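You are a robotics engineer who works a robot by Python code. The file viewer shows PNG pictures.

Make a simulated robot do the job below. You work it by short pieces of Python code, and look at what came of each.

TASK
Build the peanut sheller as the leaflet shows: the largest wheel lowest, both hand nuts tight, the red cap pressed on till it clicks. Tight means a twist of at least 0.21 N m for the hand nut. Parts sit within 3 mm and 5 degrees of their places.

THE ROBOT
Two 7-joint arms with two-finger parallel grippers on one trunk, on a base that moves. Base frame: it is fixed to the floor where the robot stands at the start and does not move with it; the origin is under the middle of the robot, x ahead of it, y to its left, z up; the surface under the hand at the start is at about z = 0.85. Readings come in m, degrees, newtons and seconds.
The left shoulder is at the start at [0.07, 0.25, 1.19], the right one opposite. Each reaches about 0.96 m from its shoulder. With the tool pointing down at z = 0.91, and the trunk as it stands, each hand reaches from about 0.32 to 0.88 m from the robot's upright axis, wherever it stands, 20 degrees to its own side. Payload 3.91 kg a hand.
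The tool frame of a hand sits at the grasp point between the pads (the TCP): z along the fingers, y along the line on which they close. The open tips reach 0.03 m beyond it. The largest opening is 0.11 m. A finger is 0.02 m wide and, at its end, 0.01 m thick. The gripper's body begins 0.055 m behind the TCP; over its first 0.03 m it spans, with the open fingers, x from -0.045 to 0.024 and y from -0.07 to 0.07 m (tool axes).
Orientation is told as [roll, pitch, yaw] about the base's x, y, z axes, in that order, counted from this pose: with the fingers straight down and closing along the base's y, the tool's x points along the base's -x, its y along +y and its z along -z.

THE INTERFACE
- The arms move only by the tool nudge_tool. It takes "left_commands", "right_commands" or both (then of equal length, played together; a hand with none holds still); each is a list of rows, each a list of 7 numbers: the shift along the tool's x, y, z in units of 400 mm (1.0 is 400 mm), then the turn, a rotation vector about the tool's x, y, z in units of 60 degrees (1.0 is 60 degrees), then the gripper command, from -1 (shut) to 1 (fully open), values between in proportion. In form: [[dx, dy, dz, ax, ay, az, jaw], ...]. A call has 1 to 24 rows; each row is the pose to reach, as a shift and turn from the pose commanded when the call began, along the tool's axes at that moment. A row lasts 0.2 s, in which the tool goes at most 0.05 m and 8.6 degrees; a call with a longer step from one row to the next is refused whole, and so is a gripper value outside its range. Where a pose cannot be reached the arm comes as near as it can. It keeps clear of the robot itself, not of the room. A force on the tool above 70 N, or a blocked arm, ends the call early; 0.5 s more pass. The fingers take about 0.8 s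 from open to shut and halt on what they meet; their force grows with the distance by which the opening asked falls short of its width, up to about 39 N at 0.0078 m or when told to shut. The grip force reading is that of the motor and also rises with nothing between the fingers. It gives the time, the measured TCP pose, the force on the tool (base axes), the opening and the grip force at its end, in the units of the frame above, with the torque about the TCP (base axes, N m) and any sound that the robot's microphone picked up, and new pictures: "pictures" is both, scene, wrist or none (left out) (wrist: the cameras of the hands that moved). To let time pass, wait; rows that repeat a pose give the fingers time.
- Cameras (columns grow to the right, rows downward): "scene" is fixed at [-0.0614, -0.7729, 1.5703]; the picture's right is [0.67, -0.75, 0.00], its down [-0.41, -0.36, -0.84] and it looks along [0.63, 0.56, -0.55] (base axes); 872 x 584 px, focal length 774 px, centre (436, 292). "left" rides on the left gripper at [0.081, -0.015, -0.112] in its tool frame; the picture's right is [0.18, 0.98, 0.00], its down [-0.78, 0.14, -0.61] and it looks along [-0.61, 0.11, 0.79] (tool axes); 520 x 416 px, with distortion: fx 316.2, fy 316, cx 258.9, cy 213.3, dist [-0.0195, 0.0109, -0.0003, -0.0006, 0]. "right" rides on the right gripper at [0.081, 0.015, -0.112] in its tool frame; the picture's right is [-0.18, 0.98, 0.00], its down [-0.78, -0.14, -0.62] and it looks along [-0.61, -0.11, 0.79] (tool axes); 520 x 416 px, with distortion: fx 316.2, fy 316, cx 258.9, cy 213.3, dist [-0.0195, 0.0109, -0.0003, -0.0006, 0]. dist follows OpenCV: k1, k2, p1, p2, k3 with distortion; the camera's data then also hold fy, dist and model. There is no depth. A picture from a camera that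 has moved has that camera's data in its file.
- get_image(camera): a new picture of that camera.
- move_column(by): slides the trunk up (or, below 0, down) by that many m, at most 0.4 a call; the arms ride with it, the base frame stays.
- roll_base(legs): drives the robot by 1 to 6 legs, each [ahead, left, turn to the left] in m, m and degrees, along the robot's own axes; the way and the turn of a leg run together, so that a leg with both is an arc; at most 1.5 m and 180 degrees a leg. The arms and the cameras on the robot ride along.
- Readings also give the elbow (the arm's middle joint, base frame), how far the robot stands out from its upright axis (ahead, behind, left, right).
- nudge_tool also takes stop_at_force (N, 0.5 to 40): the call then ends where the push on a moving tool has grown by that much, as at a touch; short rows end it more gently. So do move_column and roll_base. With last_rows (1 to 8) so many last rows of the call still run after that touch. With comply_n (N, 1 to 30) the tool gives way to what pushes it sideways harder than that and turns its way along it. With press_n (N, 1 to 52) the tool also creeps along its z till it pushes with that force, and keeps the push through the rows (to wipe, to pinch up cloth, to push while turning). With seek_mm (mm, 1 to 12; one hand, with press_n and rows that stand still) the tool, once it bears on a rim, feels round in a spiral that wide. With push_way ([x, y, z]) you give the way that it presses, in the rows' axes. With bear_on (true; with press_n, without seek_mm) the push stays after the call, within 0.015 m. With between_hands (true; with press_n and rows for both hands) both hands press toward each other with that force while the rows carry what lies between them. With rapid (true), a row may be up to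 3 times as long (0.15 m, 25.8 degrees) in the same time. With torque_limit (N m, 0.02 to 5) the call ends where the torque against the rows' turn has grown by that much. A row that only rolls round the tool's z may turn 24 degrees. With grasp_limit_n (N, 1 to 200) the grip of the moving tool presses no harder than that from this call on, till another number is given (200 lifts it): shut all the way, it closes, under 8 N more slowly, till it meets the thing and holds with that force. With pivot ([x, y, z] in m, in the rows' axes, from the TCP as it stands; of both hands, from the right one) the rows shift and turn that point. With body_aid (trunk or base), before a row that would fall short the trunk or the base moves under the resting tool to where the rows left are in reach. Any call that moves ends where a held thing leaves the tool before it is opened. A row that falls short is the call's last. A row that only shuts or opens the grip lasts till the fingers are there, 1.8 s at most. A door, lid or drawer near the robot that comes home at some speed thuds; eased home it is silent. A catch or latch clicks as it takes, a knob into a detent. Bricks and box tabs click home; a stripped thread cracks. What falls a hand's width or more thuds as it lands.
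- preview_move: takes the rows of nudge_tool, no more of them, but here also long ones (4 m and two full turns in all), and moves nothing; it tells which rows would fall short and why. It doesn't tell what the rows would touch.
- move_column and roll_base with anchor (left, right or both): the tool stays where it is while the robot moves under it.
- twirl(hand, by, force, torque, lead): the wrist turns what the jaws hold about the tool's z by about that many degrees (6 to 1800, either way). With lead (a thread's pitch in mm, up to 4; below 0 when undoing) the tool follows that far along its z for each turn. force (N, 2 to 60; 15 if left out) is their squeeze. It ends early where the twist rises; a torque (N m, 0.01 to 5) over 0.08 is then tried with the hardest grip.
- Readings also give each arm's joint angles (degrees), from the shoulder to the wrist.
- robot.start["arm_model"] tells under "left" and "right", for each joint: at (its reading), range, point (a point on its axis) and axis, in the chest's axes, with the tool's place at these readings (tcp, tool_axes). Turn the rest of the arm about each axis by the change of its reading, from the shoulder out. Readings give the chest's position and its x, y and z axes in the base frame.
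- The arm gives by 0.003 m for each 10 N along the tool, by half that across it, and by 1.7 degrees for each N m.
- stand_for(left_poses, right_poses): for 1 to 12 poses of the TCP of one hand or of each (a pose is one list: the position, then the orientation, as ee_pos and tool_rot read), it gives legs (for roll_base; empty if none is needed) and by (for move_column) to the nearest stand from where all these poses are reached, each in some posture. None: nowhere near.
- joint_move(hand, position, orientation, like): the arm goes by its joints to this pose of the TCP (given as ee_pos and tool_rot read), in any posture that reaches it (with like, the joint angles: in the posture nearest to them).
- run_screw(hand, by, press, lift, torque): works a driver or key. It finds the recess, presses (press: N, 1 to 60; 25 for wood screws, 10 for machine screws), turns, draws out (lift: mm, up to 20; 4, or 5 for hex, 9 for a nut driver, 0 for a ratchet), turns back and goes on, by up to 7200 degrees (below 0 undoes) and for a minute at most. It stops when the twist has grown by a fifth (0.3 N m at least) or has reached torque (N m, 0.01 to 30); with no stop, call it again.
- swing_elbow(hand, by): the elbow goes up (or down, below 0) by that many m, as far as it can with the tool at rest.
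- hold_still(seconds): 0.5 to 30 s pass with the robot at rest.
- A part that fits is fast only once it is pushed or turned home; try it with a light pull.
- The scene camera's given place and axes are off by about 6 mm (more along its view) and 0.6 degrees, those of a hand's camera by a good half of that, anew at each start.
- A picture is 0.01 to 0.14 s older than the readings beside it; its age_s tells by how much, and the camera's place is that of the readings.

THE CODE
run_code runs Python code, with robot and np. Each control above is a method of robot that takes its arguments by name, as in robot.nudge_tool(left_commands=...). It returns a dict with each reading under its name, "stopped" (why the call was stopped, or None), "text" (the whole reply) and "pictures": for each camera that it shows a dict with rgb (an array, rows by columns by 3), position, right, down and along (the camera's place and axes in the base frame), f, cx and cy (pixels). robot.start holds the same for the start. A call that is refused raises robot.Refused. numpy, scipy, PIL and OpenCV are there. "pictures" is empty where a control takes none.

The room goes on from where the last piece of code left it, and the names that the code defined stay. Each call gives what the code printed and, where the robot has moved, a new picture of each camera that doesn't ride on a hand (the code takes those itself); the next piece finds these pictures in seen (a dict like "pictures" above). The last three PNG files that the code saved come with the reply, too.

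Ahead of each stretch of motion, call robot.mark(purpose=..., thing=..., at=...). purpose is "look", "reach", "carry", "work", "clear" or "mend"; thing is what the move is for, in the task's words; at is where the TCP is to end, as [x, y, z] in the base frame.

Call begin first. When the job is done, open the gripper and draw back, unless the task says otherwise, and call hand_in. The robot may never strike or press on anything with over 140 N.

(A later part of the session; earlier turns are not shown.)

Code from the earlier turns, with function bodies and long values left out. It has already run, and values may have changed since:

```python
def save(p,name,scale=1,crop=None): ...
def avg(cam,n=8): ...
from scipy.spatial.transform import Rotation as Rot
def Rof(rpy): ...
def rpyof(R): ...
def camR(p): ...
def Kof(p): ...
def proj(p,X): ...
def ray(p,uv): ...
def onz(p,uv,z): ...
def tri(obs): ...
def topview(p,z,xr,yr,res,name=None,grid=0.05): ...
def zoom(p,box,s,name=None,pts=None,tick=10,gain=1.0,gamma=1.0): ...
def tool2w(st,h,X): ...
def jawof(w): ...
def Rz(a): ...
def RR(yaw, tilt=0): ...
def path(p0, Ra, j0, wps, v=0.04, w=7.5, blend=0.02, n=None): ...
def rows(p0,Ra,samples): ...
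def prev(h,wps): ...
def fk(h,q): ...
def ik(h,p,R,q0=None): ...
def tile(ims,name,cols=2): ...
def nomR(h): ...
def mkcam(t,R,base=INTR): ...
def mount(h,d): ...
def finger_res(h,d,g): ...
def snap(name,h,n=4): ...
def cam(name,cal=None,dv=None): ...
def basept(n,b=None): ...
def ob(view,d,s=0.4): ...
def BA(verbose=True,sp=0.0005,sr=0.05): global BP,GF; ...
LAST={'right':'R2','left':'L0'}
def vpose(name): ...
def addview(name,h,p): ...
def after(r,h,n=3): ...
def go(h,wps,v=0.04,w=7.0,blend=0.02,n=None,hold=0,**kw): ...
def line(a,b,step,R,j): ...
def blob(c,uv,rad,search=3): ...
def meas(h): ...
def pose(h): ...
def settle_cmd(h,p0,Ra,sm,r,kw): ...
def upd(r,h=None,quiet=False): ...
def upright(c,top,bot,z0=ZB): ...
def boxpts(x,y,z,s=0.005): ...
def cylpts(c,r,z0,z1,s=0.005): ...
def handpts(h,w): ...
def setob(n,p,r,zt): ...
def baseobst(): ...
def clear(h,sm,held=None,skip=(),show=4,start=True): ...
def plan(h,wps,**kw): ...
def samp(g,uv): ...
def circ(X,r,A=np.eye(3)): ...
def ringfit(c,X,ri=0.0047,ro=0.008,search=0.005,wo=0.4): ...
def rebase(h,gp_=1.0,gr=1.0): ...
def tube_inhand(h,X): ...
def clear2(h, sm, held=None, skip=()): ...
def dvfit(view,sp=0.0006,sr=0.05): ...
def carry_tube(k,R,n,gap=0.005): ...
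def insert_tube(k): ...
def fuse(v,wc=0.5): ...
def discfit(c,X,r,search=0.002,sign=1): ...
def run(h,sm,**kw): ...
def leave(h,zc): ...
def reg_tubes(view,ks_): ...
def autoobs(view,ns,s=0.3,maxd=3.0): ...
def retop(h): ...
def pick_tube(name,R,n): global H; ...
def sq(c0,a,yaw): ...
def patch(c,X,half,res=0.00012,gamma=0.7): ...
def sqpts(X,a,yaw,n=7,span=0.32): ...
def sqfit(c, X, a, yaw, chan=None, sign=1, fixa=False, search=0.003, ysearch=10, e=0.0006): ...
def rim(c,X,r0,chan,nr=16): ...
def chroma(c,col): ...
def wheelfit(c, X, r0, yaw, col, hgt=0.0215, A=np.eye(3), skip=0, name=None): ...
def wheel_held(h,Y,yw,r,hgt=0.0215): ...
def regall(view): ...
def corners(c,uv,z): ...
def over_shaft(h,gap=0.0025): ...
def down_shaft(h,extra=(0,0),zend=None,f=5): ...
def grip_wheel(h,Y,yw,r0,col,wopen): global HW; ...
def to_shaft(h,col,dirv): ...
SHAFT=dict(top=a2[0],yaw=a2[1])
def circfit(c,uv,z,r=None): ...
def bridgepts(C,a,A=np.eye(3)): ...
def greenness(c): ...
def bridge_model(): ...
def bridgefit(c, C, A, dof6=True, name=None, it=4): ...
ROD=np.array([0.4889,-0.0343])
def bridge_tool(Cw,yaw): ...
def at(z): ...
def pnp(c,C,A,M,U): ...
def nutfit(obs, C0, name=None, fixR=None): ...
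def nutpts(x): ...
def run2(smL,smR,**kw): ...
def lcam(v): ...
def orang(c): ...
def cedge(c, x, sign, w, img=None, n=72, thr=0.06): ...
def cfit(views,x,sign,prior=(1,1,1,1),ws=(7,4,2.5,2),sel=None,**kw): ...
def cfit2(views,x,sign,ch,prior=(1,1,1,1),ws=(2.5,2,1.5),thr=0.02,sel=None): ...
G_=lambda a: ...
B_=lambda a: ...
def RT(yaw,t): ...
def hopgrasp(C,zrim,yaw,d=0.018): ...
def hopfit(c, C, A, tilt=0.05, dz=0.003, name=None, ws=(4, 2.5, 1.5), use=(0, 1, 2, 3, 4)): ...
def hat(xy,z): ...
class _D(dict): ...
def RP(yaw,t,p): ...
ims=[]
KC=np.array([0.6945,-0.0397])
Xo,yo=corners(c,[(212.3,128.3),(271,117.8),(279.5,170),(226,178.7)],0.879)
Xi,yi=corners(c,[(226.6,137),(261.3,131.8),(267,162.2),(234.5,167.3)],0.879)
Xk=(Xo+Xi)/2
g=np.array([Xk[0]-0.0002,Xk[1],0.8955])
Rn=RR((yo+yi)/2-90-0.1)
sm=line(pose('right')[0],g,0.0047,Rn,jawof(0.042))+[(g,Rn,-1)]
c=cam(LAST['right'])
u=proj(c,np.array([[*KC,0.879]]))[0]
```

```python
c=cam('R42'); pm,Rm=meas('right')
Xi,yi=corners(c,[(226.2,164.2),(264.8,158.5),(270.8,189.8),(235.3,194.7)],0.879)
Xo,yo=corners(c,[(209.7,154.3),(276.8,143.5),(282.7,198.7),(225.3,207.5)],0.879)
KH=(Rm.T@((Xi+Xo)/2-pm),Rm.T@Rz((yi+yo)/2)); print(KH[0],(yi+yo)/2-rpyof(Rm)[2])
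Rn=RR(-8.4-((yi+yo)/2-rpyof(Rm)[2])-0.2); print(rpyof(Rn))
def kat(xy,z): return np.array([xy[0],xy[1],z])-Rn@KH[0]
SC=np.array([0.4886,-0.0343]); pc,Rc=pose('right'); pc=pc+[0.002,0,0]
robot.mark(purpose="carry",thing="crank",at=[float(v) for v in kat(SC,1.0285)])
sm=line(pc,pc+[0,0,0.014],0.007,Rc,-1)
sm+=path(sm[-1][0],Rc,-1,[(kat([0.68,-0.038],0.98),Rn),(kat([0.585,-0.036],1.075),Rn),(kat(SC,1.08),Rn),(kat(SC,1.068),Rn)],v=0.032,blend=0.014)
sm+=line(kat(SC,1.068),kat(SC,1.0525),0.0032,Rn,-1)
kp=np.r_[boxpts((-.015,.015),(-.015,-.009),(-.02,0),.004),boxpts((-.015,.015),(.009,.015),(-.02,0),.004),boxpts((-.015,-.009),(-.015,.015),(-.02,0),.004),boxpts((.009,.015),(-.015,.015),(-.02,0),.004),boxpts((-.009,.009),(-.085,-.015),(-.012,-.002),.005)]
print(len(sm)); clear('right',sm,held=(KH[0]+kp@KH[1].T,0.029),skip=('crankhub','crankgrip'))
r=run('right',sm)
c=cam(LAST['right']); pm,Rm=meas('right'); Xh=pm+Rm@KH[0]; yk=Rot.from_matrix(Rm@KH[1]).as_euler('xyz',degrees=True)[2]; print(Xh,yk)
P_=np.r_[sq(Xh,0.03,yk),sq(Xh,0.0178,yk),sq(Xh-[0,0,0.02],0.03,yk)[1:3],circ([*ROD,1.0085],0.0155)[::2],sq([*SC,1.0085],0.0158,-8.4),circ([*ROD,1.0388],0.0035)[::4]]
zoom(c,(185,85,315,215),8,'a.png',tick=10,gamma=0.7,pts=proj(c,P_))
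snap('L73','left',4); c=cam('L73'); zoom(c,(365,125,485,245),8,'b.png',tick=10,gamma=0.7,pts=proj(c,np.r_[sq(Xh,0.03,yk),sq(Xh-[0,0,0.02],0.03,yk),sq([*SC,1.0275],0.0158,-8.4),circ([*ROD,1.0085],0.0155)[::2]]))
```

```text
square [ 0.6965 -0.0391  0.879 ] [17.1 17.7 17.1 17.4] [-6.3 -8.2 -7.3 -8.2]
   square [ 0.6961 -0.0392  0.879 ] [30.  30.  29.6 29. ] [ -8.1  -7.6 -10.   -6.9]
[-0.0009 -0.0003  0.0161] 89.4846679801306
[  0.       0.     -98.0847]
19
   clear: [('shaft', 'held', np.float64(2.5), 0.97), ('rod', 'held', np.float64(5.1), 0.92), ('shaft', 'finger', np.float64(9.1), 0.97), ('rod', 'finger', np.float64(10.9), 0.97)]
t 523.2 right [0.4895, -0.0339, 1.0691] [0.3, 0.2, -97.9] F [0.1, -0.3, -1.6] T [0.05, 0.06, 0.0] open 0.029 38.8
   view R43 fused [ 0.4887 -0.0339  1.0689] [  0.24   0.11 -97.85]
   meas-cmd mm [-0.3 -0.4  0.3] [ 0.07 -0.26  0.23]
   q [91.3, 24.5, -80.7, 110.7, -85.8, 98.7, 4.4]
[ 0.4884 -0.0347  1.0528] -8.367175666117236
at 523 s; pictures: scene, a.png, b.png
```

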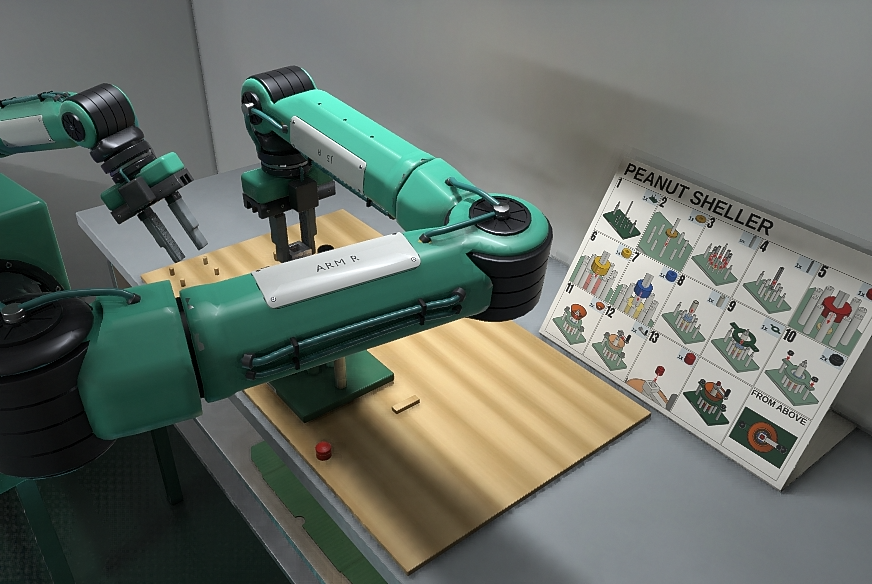

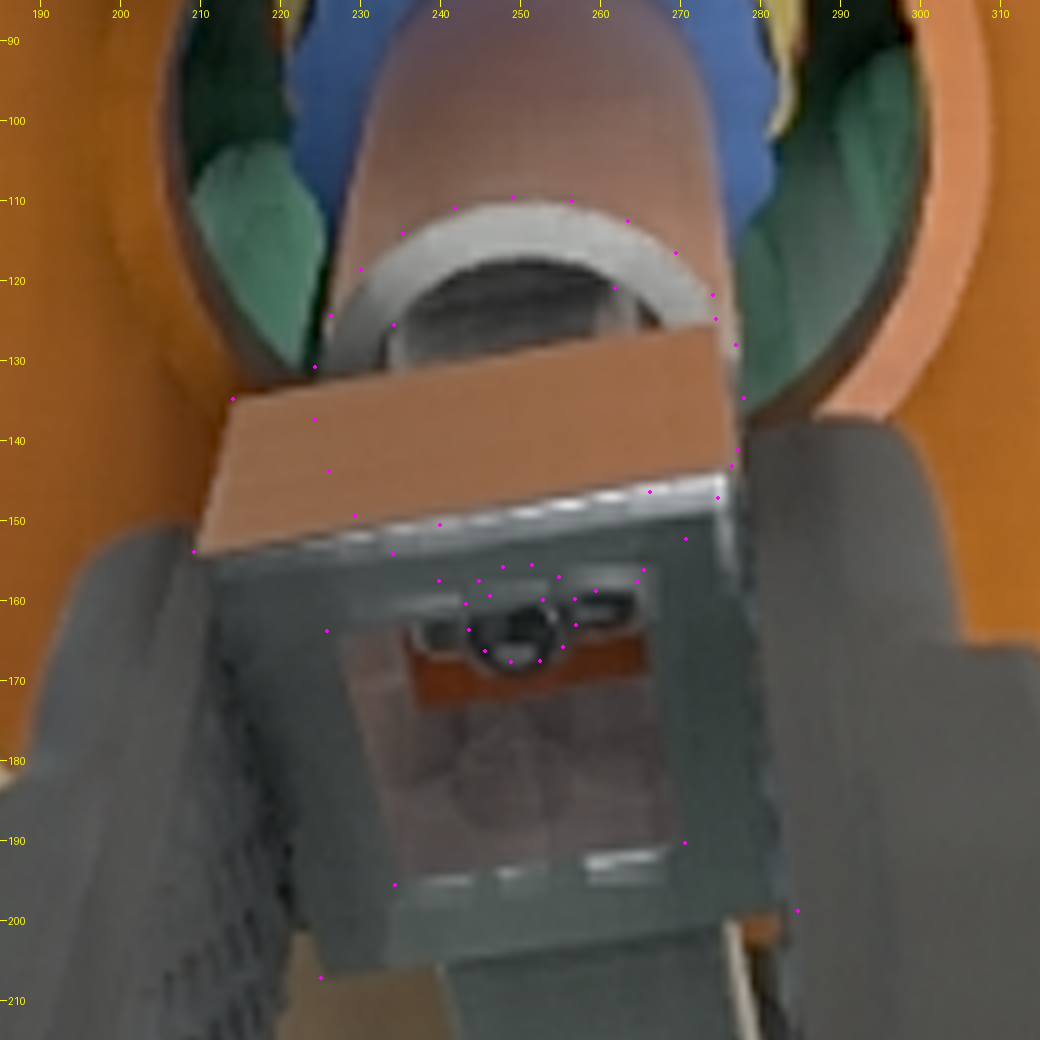

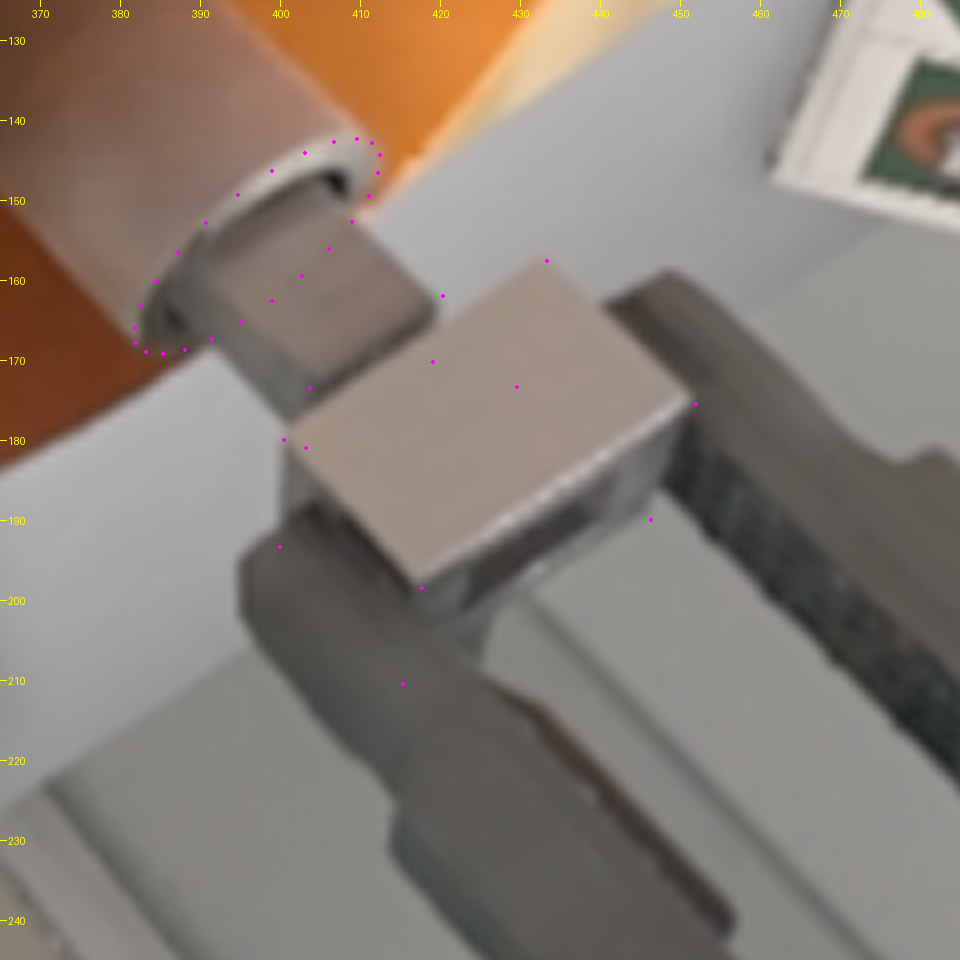

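```python
pc,Rc=pose('right'); q=pc+np.array([-0.0002,-0.0002,-0.0015])
sm=[(q,Rc,-1)]+line(q,q-[0,0,0.007],0.0014,Rc,-1)+line(q-[0,0,0.007],q-[0,0,0.019],0.003,Rc,-1)+line(q-[0,0,0.019],q-[0,0,0.0265],0.0015,Rc,-1)
r=run('right',sm,stop_at_force=6); print(r['stopped'])
c=cam(LAST['right']); pm,Rm=meas('right'); Xh=pm+Rm@KH[0]; print(Xh)
zoom(c,(185,95,315,225),8,'a.png',tick=10,gamma=0.7)
snap('L74','left',4); c=cam('L74'); zoom(c,(350,110,470,230),8,'b.png',tick=10,gamma=0.7)
```

```text
t 526.7 right [0.4875, -0.0324, 1.0435] [0.2, 0.2, -97.9] F [0.4, -0.1, 0.0] T [0.01, 0.0, 0.04] open 0.029 39.4
    ["stopped in row 15 (right hand): the force on the tool changed by as much as was asked; the commanded pose now lies on the row's line, as far along as the tool got"]
   view R44 fused [ 0.4875 -0.0329  1.0445] [  0.17   0.1  -97.89]
   meas-cmd mm [-1.3  0.8  0. ] [ 0.07 -0.18  0.2 ]
   q [89.4, 24.7, -82.1, 111.2, -88.2, 97.2, 4.4]
stopped in row 15 (right hand): the force on the tool changed by as much as was asked; the commanded pose now lies on the row's line, as far along as the tool got
[ 0.4872 -0.0337  1.0283]
at 527 s; pictures: scene, a.png, b.png
```

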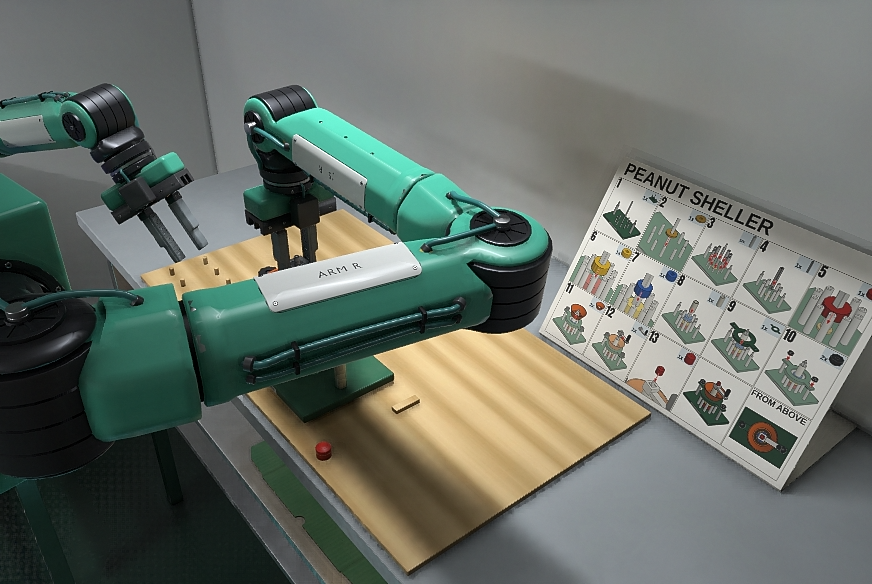

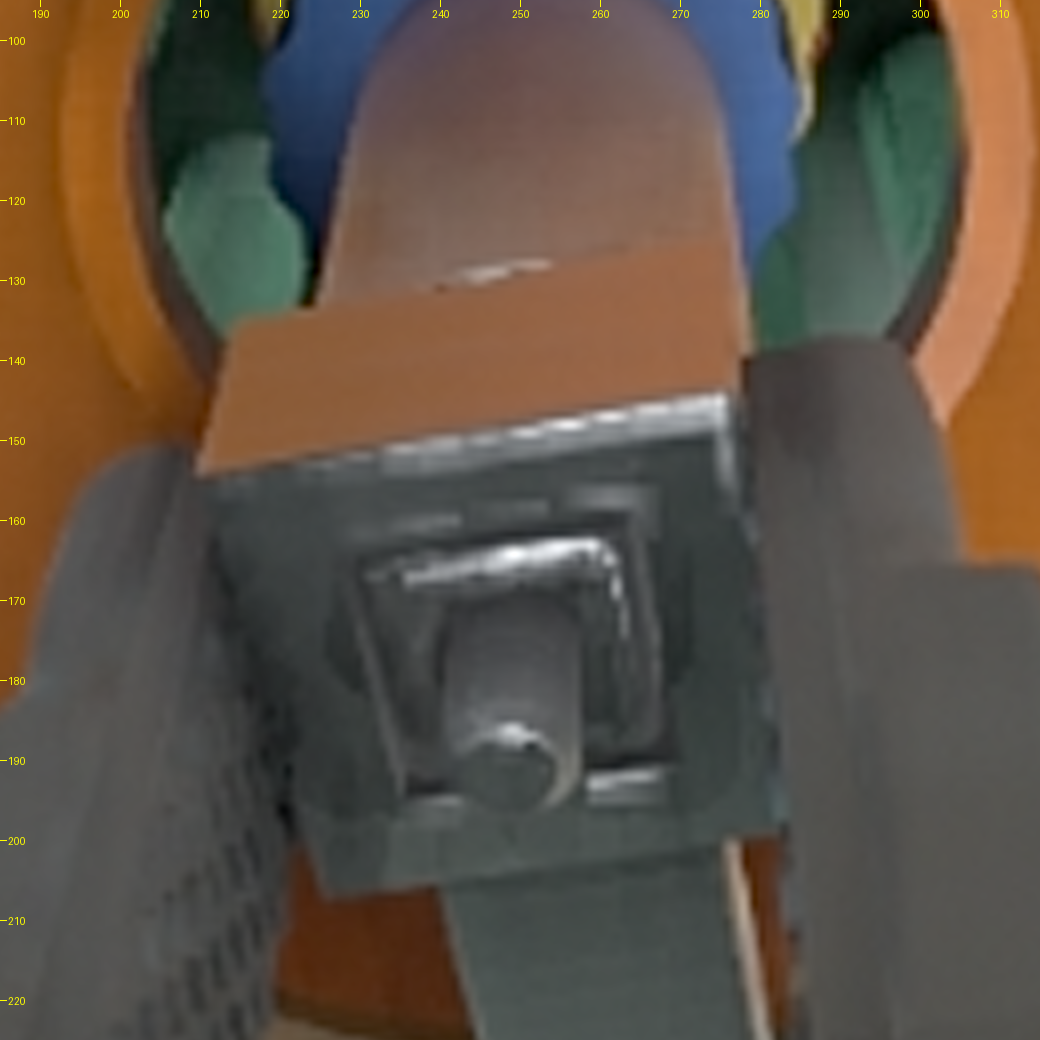

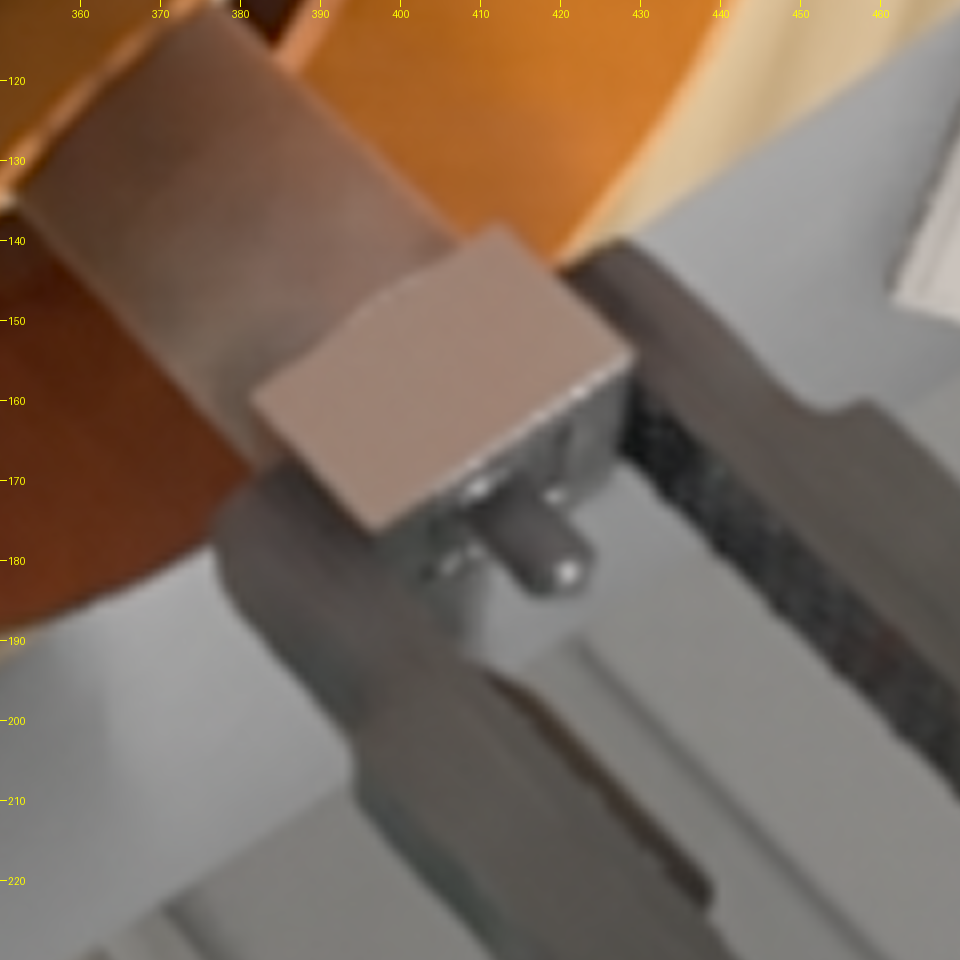

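```python
snap('Sc','scene',8)
ims=[]
for v,hw in [('R29',30),('R38',20),('R39',20),('Sc',14)]:
    cc=cam(v); u=proj(cc,np.array([[0.3756,-0.1998,0.868]]))[0]; print(v,u); ims.append(zoom(cc,(u[0]-hw,u[1]-hw,u[0]+hw,u[1]+hw),260/hw,tick=5,gamma=0.7,pts=proj(cc,np.r_[circ([0.3756,-0.1998,0.859],0.0095)[::2],circ([0.3756,-0.1998,0.875],0.0095)[::2]])))
tile(ims,'a.png')
zoom(cam('Sc'),(615,335,705,425),11,'b.png',tick=10)
```

```text
R29 [37.9846 28.8619]
R38 [294.0915 216.2077]
R39 [254.1196 225.7377]
Sc [323.0426 449.6723]
at 527 s; pictures: a.png, b.png
```

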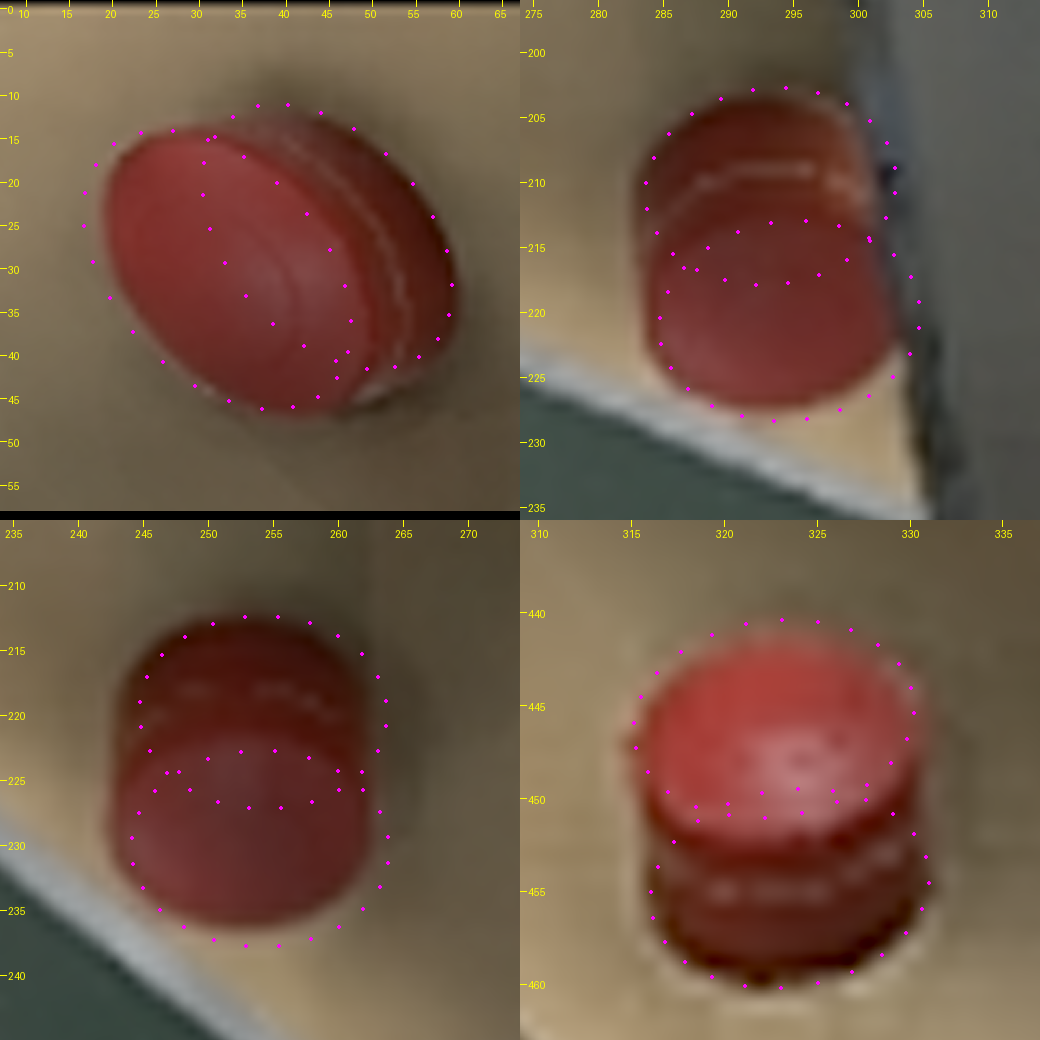

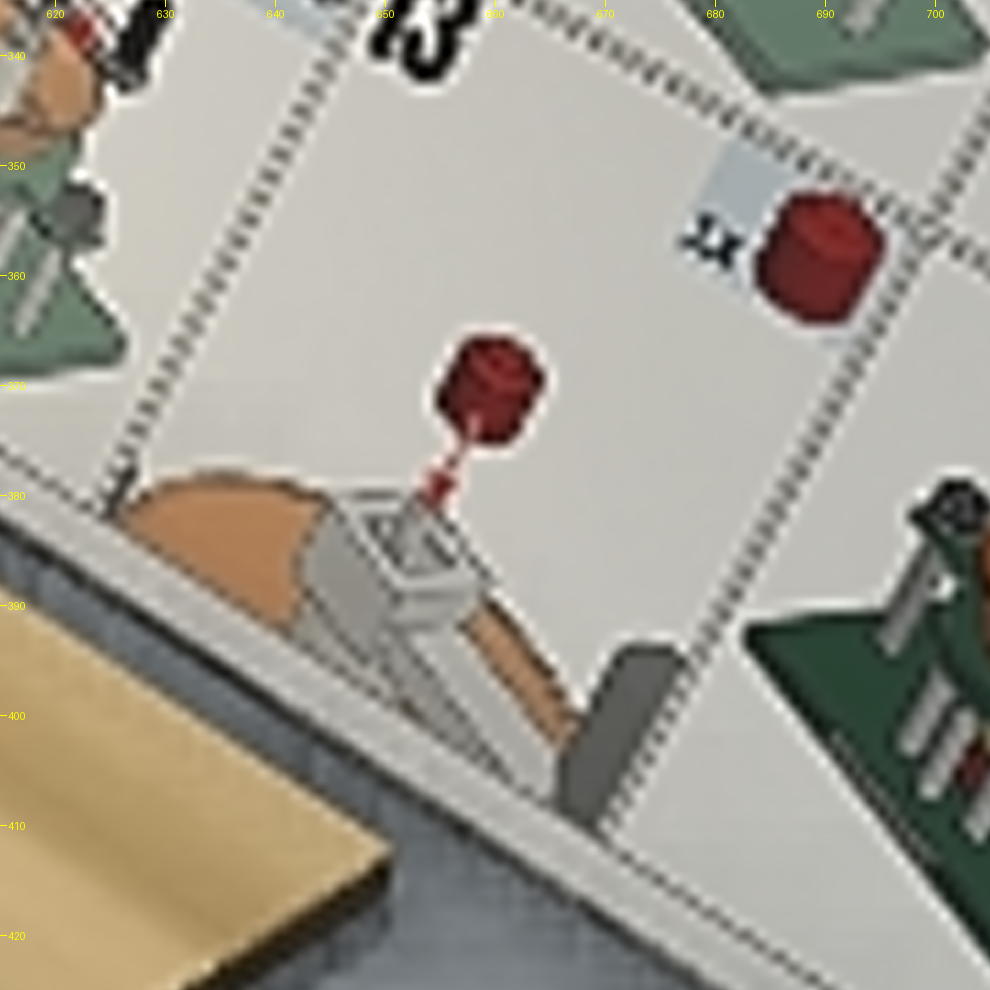

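```python
pc,Rc=pose('right'); CC=np.array([0.3757,-0.1993])
setob('crankhub',ROD,0.021,1.029); setob('crankgrip',ROD+0.075*np.array([np.cos(np.radians(-98.4)),np.sin(np.radians(-98.4))]),0.009,1.069); setob('cap',CC,0.01,0.874)
for k_,d_ in enumerate((0.03,0.05)): setob('crankarm%d'%k_,ROD+d_*np.array([np.cos(np.radians(-98.4)),np.sin(np.radians(-98.4))]),0.012,1.026)
j=jawof(0.042); q=pc+np.array([0,0,-0.0003])
robot.mark(purpose="clear",thing="crank",at=[float(pc[0]),float(pc[1]),1.082])
sm=[(q,Rc,j),(q,Rc,j)]+path(q,Rc,j,[(q+[0,0,0.04],Rc),(np.array([0.41,-0.06,1.082]),Rc),(np.array([0.378,-0.17,1.03]),Rc,jawof(0.038)),(np.array([*CC,0.97]),Rc),(np.array([*CC,0.93]),Rc)],v=0.032,blend=0.012)
sm+=line([*CC,0.93],[*CC,0.913],0.0057,Rc,jawof(0.038))
print(len(sm)); clear('right',sm[2:],show=8)
print(robot.preview_move(right_commands=rows(pc,Rc,sm))['text']); print(prev('right',[(np.array([*CC,0.894]),Rc)]))
```

```text
18
   clear: [('crankhub', 'finger', np.float64(0.1), 0.0), ('shaft', 'finger', np.float64(9.4), 0.0), ('cap', 'finger', np.float64(12.8), 0.97), ('rod', 'finger', np.float64(14.2), 0.13), ('crankarm0', 'finger', np.float64(17.7), 0.0), ('spacer', 'finger', np.float64(20.9), 0.0), ('crankarm1', 'finger', np.float64(28.9), 0.18), ('crankgrip', 'finger', np.float64(30.6), 0.26)]
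every row is in reach
every row is in reach
at 527 s; pictures: scene
```

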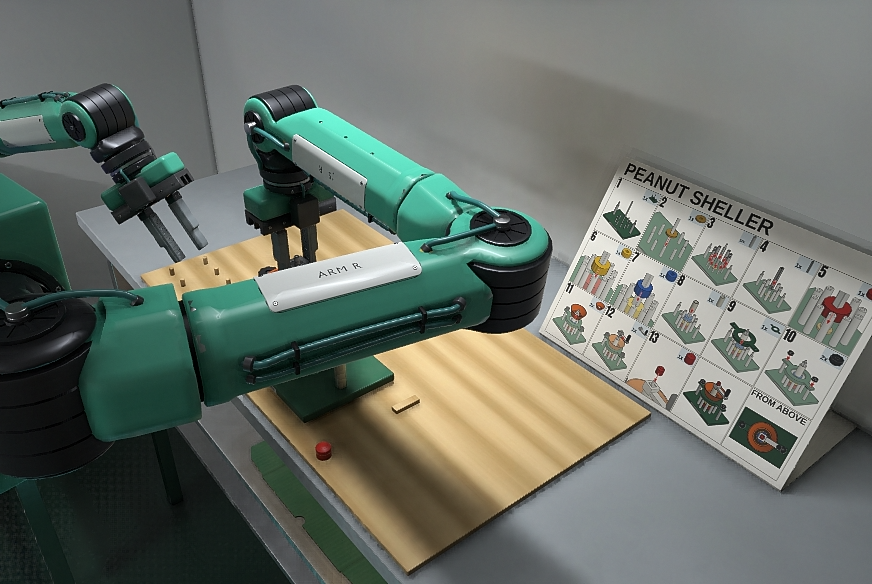

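```python
r=run('right',sm[:2])
c=cam(LAST['right']); zoom(c,(185,95,335,265),6.5,'a.png',tick=10,gamma=0.7)
snap('L75','left',4); c=cam('L75'); zoom(c,(350,110,470,230),8,'b.png',tick=10,gamma=0.7)
```

```text
t 527.5 right [0.4883, -0.0329, 1.0429] [0.2, 0.1, -97.9] F [0.3, 0.0, 0.1] T [0.0, 0.02, 0.02] open 0.0422 0.1
   view R45 fused [ 0.4883 -0.0336  1.043 ] [  0.22   0.   -97.79]
   meas-cmd mm [-0.5  0.1 -1.2] [-0.03 -0.22  0.3 ]
   q [89.3, 24.8, -82.2, 111.3, -88.3, 97.2, 4.4]
at 528 s; pictures: scene, a.png, b.png
```

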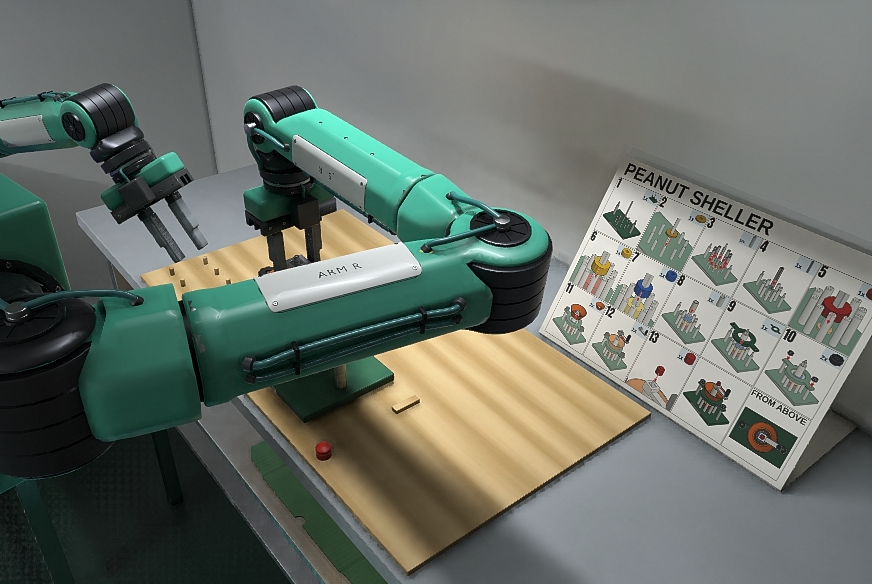

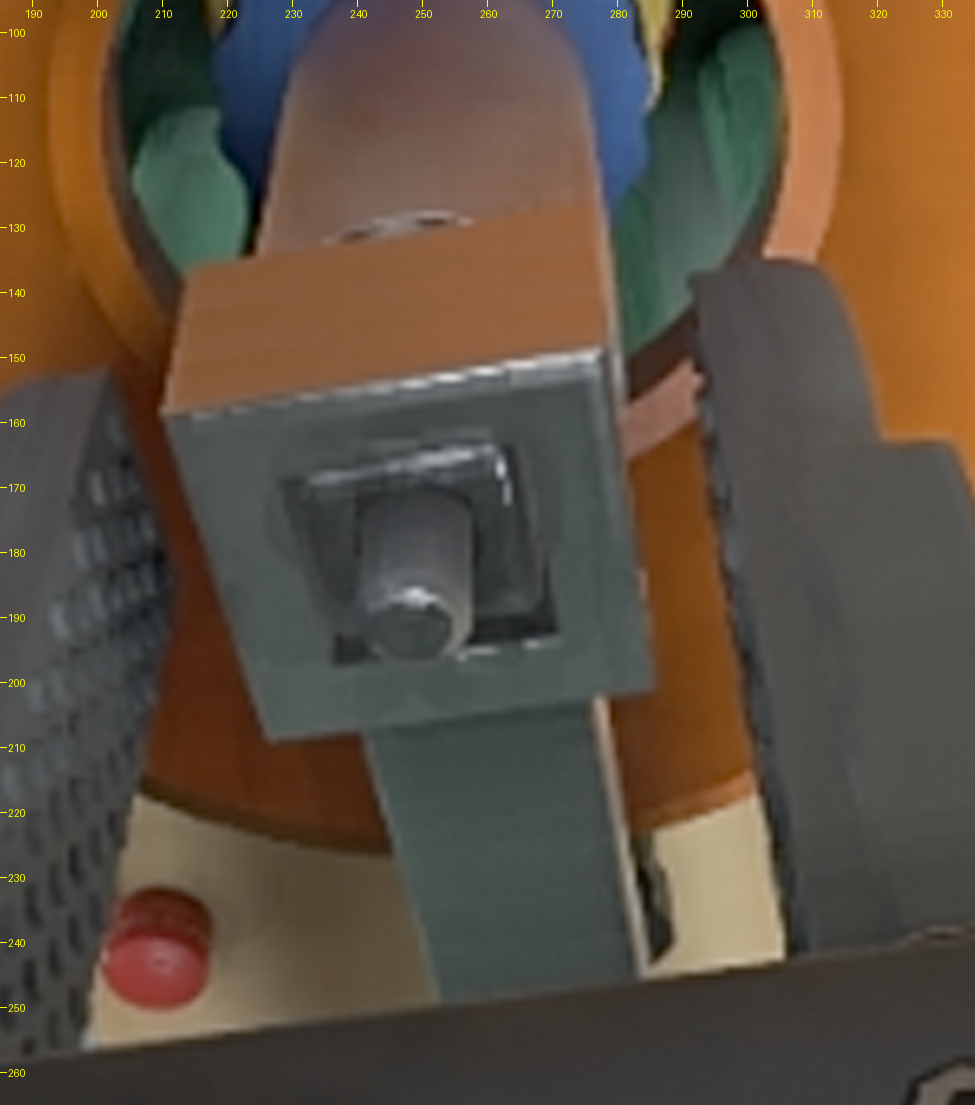

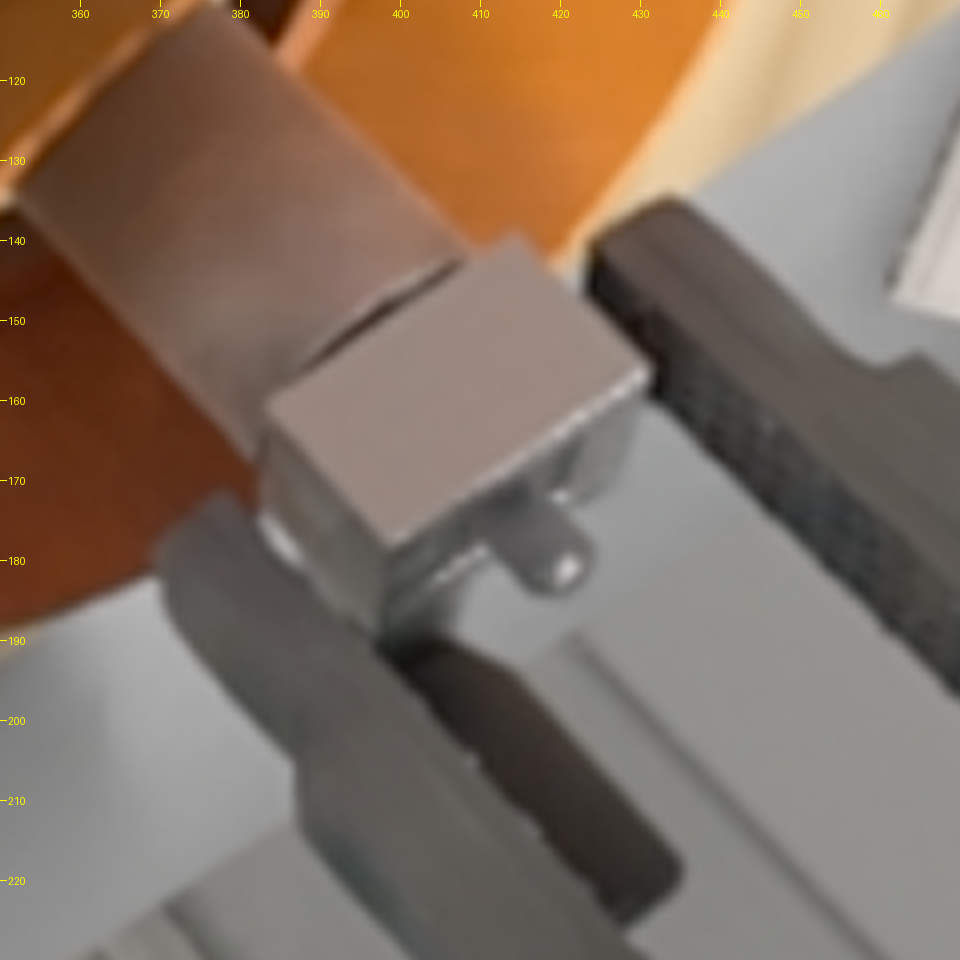

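```python
c=cam('R45')
Mk=np.array([[-.015,.015,0],[.015,.015,0],[.015,-.015,0],[-.015,-.015,0],[-.015,.015,-.02],[.015,.015,-.02]])
Uk=np.array([(210,158.5),(278.7,148),(285.5,201),(226.5,209.3),(214,136.3),(276.5,126.5)])
Ck,Ak=pnp(c,np.array([*ROD,1.0285]),Rz(-8.4),Mk,Uk); print(Ck,Rot.from_matrix(Ak).as_euler('xyz',degrees=True))
print('cap',onz(c,np.array([[209.3,243.5]]),0.873),'rod',onz(c,np.array([[248.7,191]]),1.0388))
robot.mark(purpose="reach",thing="red cap",at=[float(CC[0]),float(CC[1]),0.894])
r=run('right',sm[2:])
c=cam(LAST['right']); u=proj(c,np.array([[*CC,0.87]]))[0]
zoom(c,(u[0]-50,u[1]-45,u[0]+50,u[1]+45),10,'a.png',tick=10,gamma=0.7,pts=proj(c,np.r_[circ([*CC,0.859],0.01)[::2],circ([*CC,0.873],0.01)[::2]]))
snap('L76','left',4); c=cam('L76'); zoom(c,(350,110,470,230),8,'b.png',tick=10,gamma=0.7)
```

```text
res [ 0.3 -0.1 -0.2  0.   0.5  0.2 -0.4  0.   0.4 -0.1 -0.6 -0.1  0.1  0.7  0. ]
[ 0.4884 -0.0352  1.0288] [ 3.7445  0.0699 -8.6916]
cap [ 0.3767 -0.1972  0.873 ] rod [ 0.4883 -0.0339  1.0388]
t 531.1 right [0.3767, -0.2014, 0.9107] [0.4, 0.1, -97.8] F [0.9, 0.6, 0.0] T [0.0, 0.04, 0.01] open 0.038 0.0
   view R46 fused [ 0.3759 -0.2018  0.9114] [  0.29  -0.01 -97.8 ]
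   meas-cmd mm [ 0.2 -2.5 -1.6] [-0.05 -0.28  0.28]
   q [73.8, 54.9, -89.4, 137.4, -106.1, 88.3, 0.6]
at 531 s; pictures: scene, a.png, b.png
```

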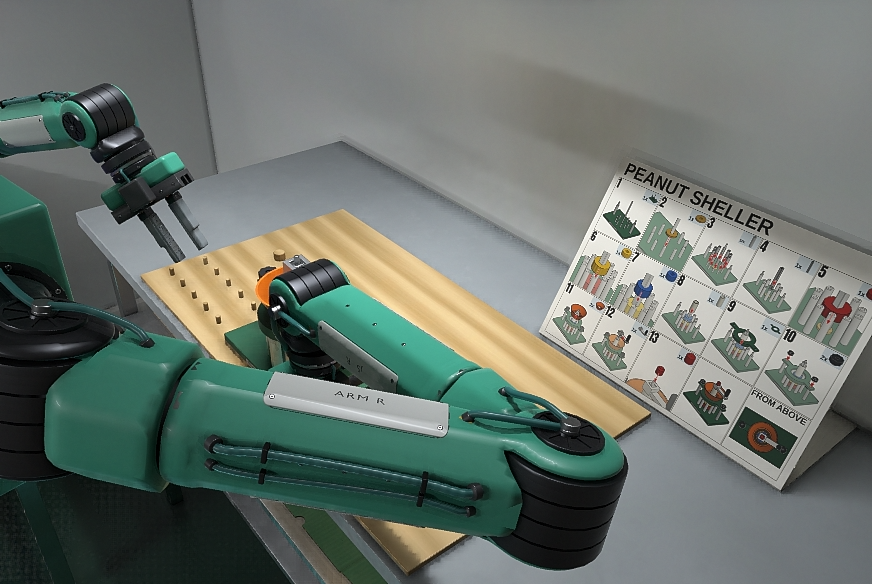

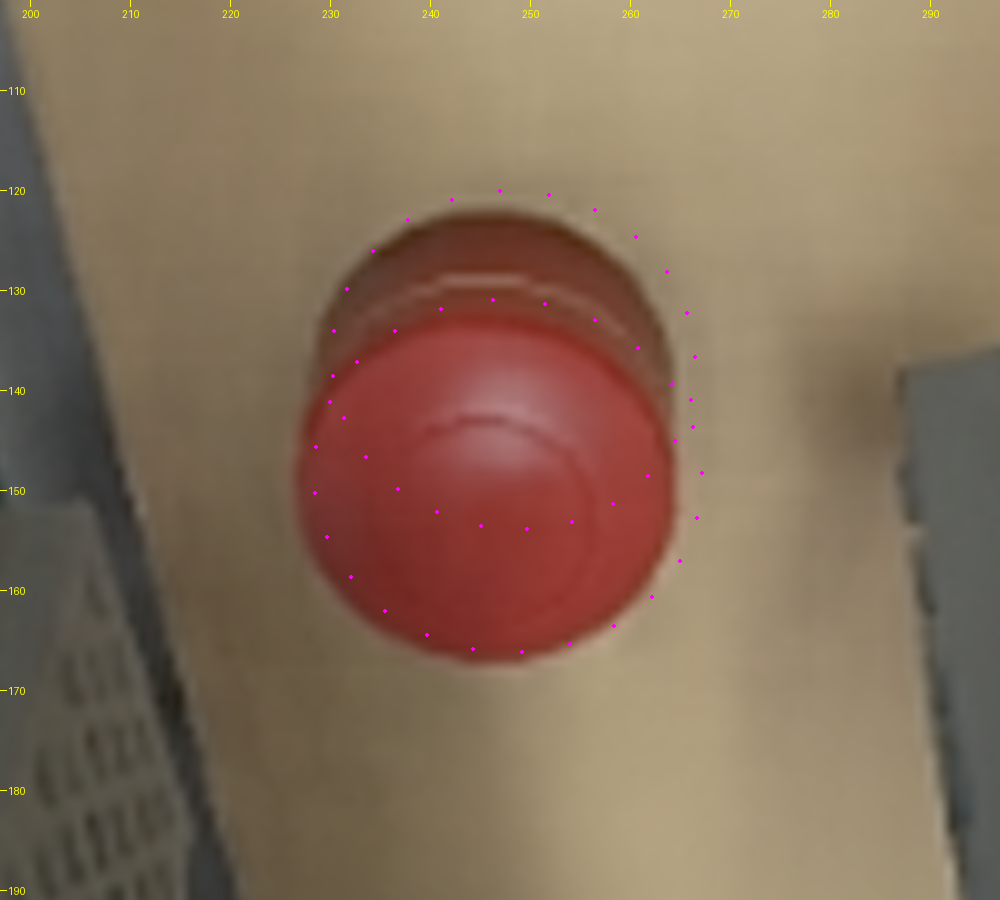

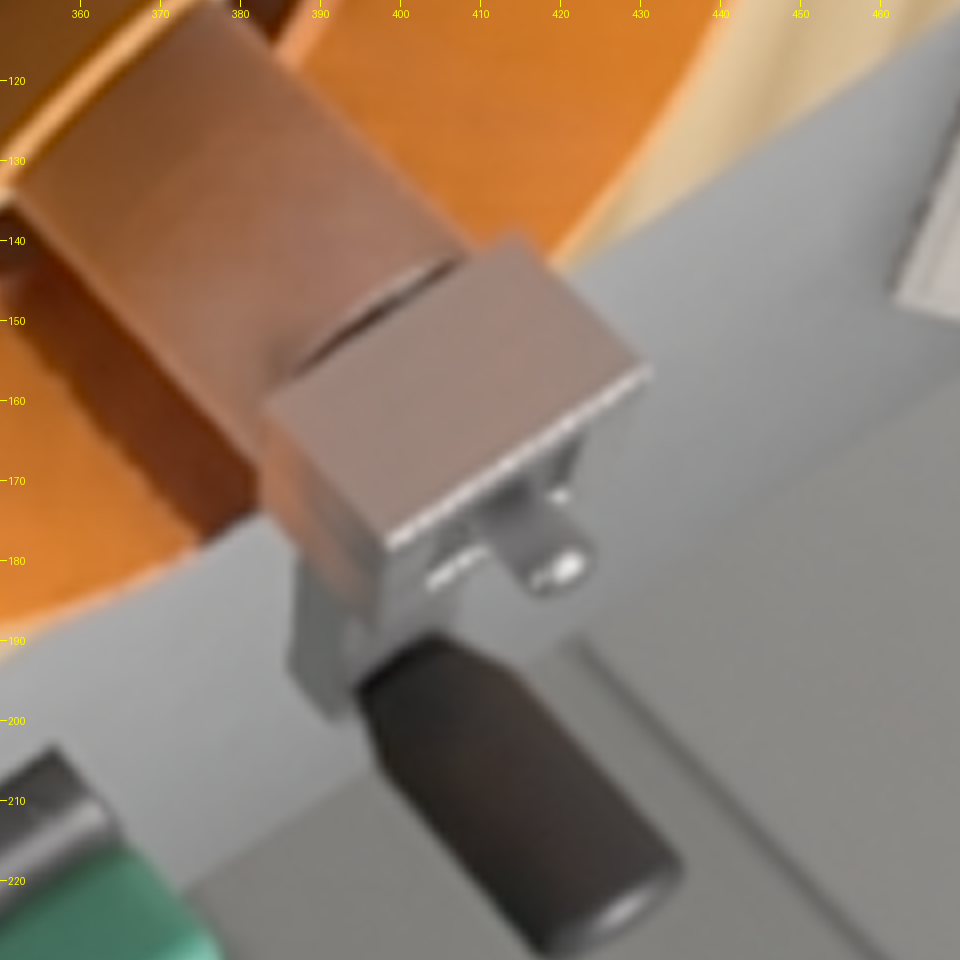

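```python
c=cam('R46')
top=[(226.5,149.5),(264.7,150),(245.5,167.3),(245.5,132.7),(232,162),(259.5,162),(232,137.8),(259,137.8)]
bot=[(246.3,122),(234,126.5),(258.7,126.7),(229,136),(263.5,136)]
Xb,rb,_=circfit(c,bot,0.859); print(Xb,rb)
for z in (0.872,0.873,0.874): print(circfit(c,top,z))
Xt,rt_,_=circfit(c,top,0.873)
pc,Rc=pose('right'); pm,Rm=meas('right')
g=np.array([Xt[0],Xt[1]+0.0008,0.8945]); Rn=RR(-98.1); print(g)
sm=line(pc,g,0.0037,Rn,jawof(0.032))+[(g,Rn,jawof(0.028))]
r=run('right',sm)
c=cam(LAST['right']); pm,Rm=meas('right'); print('cap in tool',Rm.T@(Xt-pm)); u=proj(c,np.array([[*CC,0.87]]))[0]
zoom(c,(u[0]-50,u[1]-45,u[0]+50,u[1]+45),10,'a.png',tick=10,gamma=0.7,pts=proj(c,np.r_[circ(Xt,0.0099)[::2]]))
```

```text
[ 0.3745 -0.1995  0.859 ] 0.009606355531250011
(array([ 0.3742, -0.2002,  0.872 ]), np.float64(0.00992631380123148), np.float64(8.038902689205471e-05))
(array([ 0.3744, -0.1997,  0.873 ]), np.float64(0.009859891499861674), np.float64(7.985110075090646e-05))
(array([ 0.3746, -0.1992,  0.874 ]), np.float64(0.009793469198491838), np.float64(7.931317461018494e-05))
[ 0.3744 -0.1989  0.8945]
t 533.1 right [0.3772, -0.199, 0.893] [0.1, 0.0, -97.8] F [-0.9, -0.2, 0.7] T [0.01, 0.01, 0.03] open 0.028 0.0
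   view R47 fused [ 0.3766 -0.2     0.8942] [  0.06  -0.03 -97.84]
   meas-cmd mm [ 2.2 -1.2 -0.3] [-0.04 -0.06  0.26]
   q [71.8, 54.6, -90.6, 136.5, -108.8, 87.1, 0.4]
cap in tool [ 0.0001 -0.0023  0.0212]
at 533 s; pictures: scene, a.png
```

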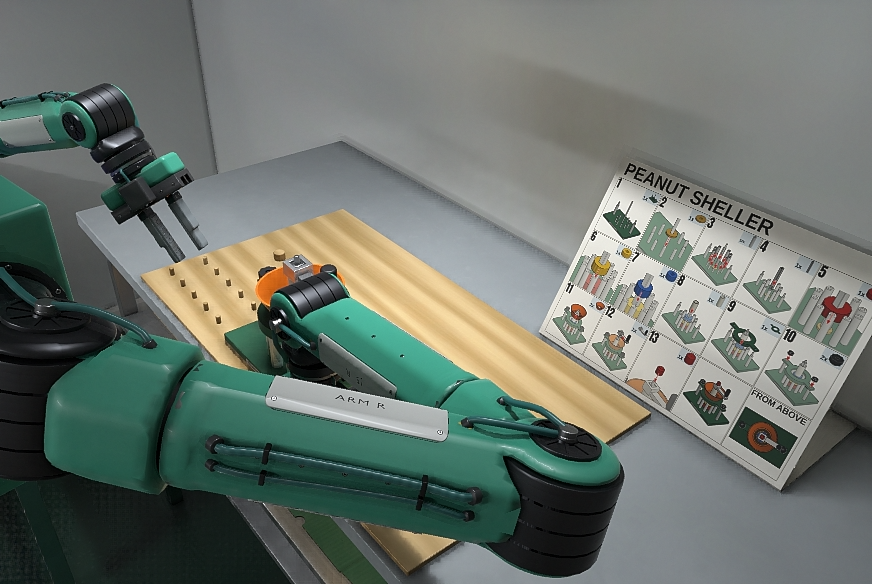

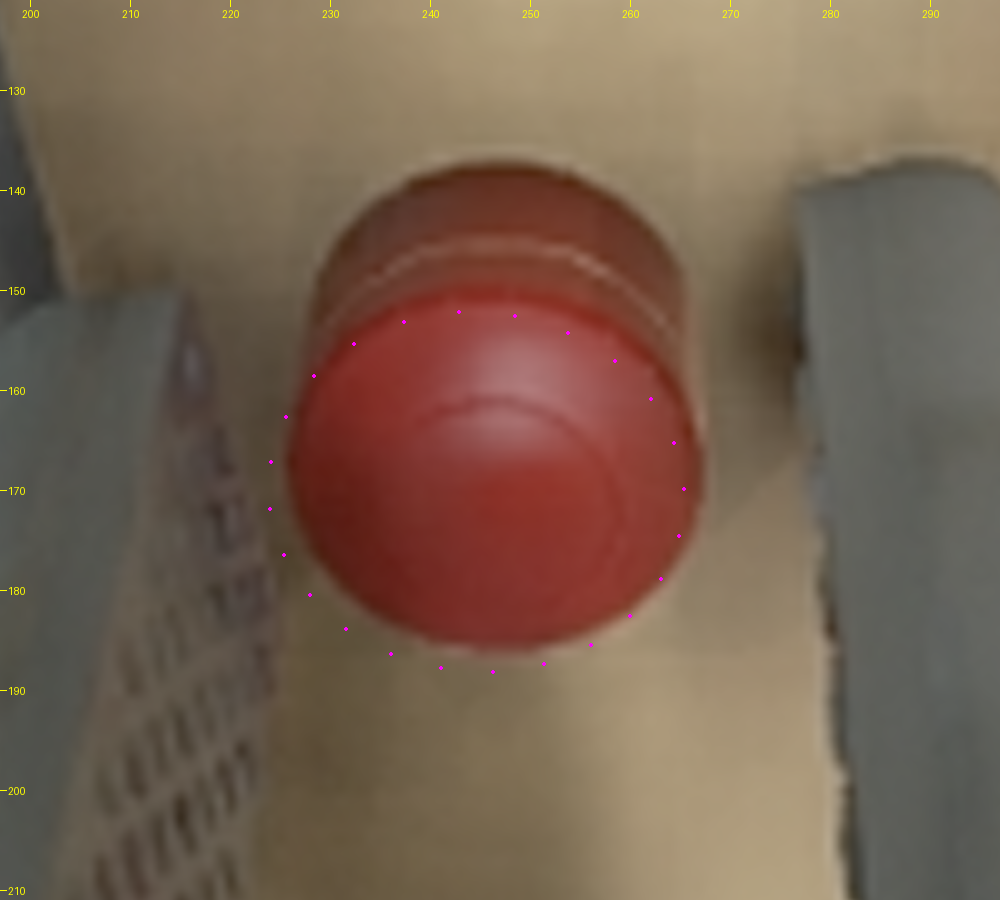

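```python
pc,Rc=pose('right'); q=pc+Rc@np.array([0.0005,-0.0005,0])
r=run('right',[(q,Rc,-1)],grasp_limit_n=200)
c=cam(LAST['right']); zoom(c,(197,120,297,210),10,'a.png',tick=10,gamma=0.7)
```

```text
t 533.8 right [0.3764, -0.2003, 0.8942] [0.0, 0.0, -97.8] F [1.0, 0.3, 0.4] T [0.01, -0.01, 0.02] open 0.0186 39.3
   view R48 fused [ 0.3759 -0.2002  0.8945] [ -0.04  -0.02 -97.81]
   meas-cmd mm [ 1.9 -1.9  0. ] [-0.01  0.04  0.29]
   q [71.8, 54.4, -90.5, 136.5, -108.6, 87.2, 0.5]
at 534 s; pictures: scene, a.png
```

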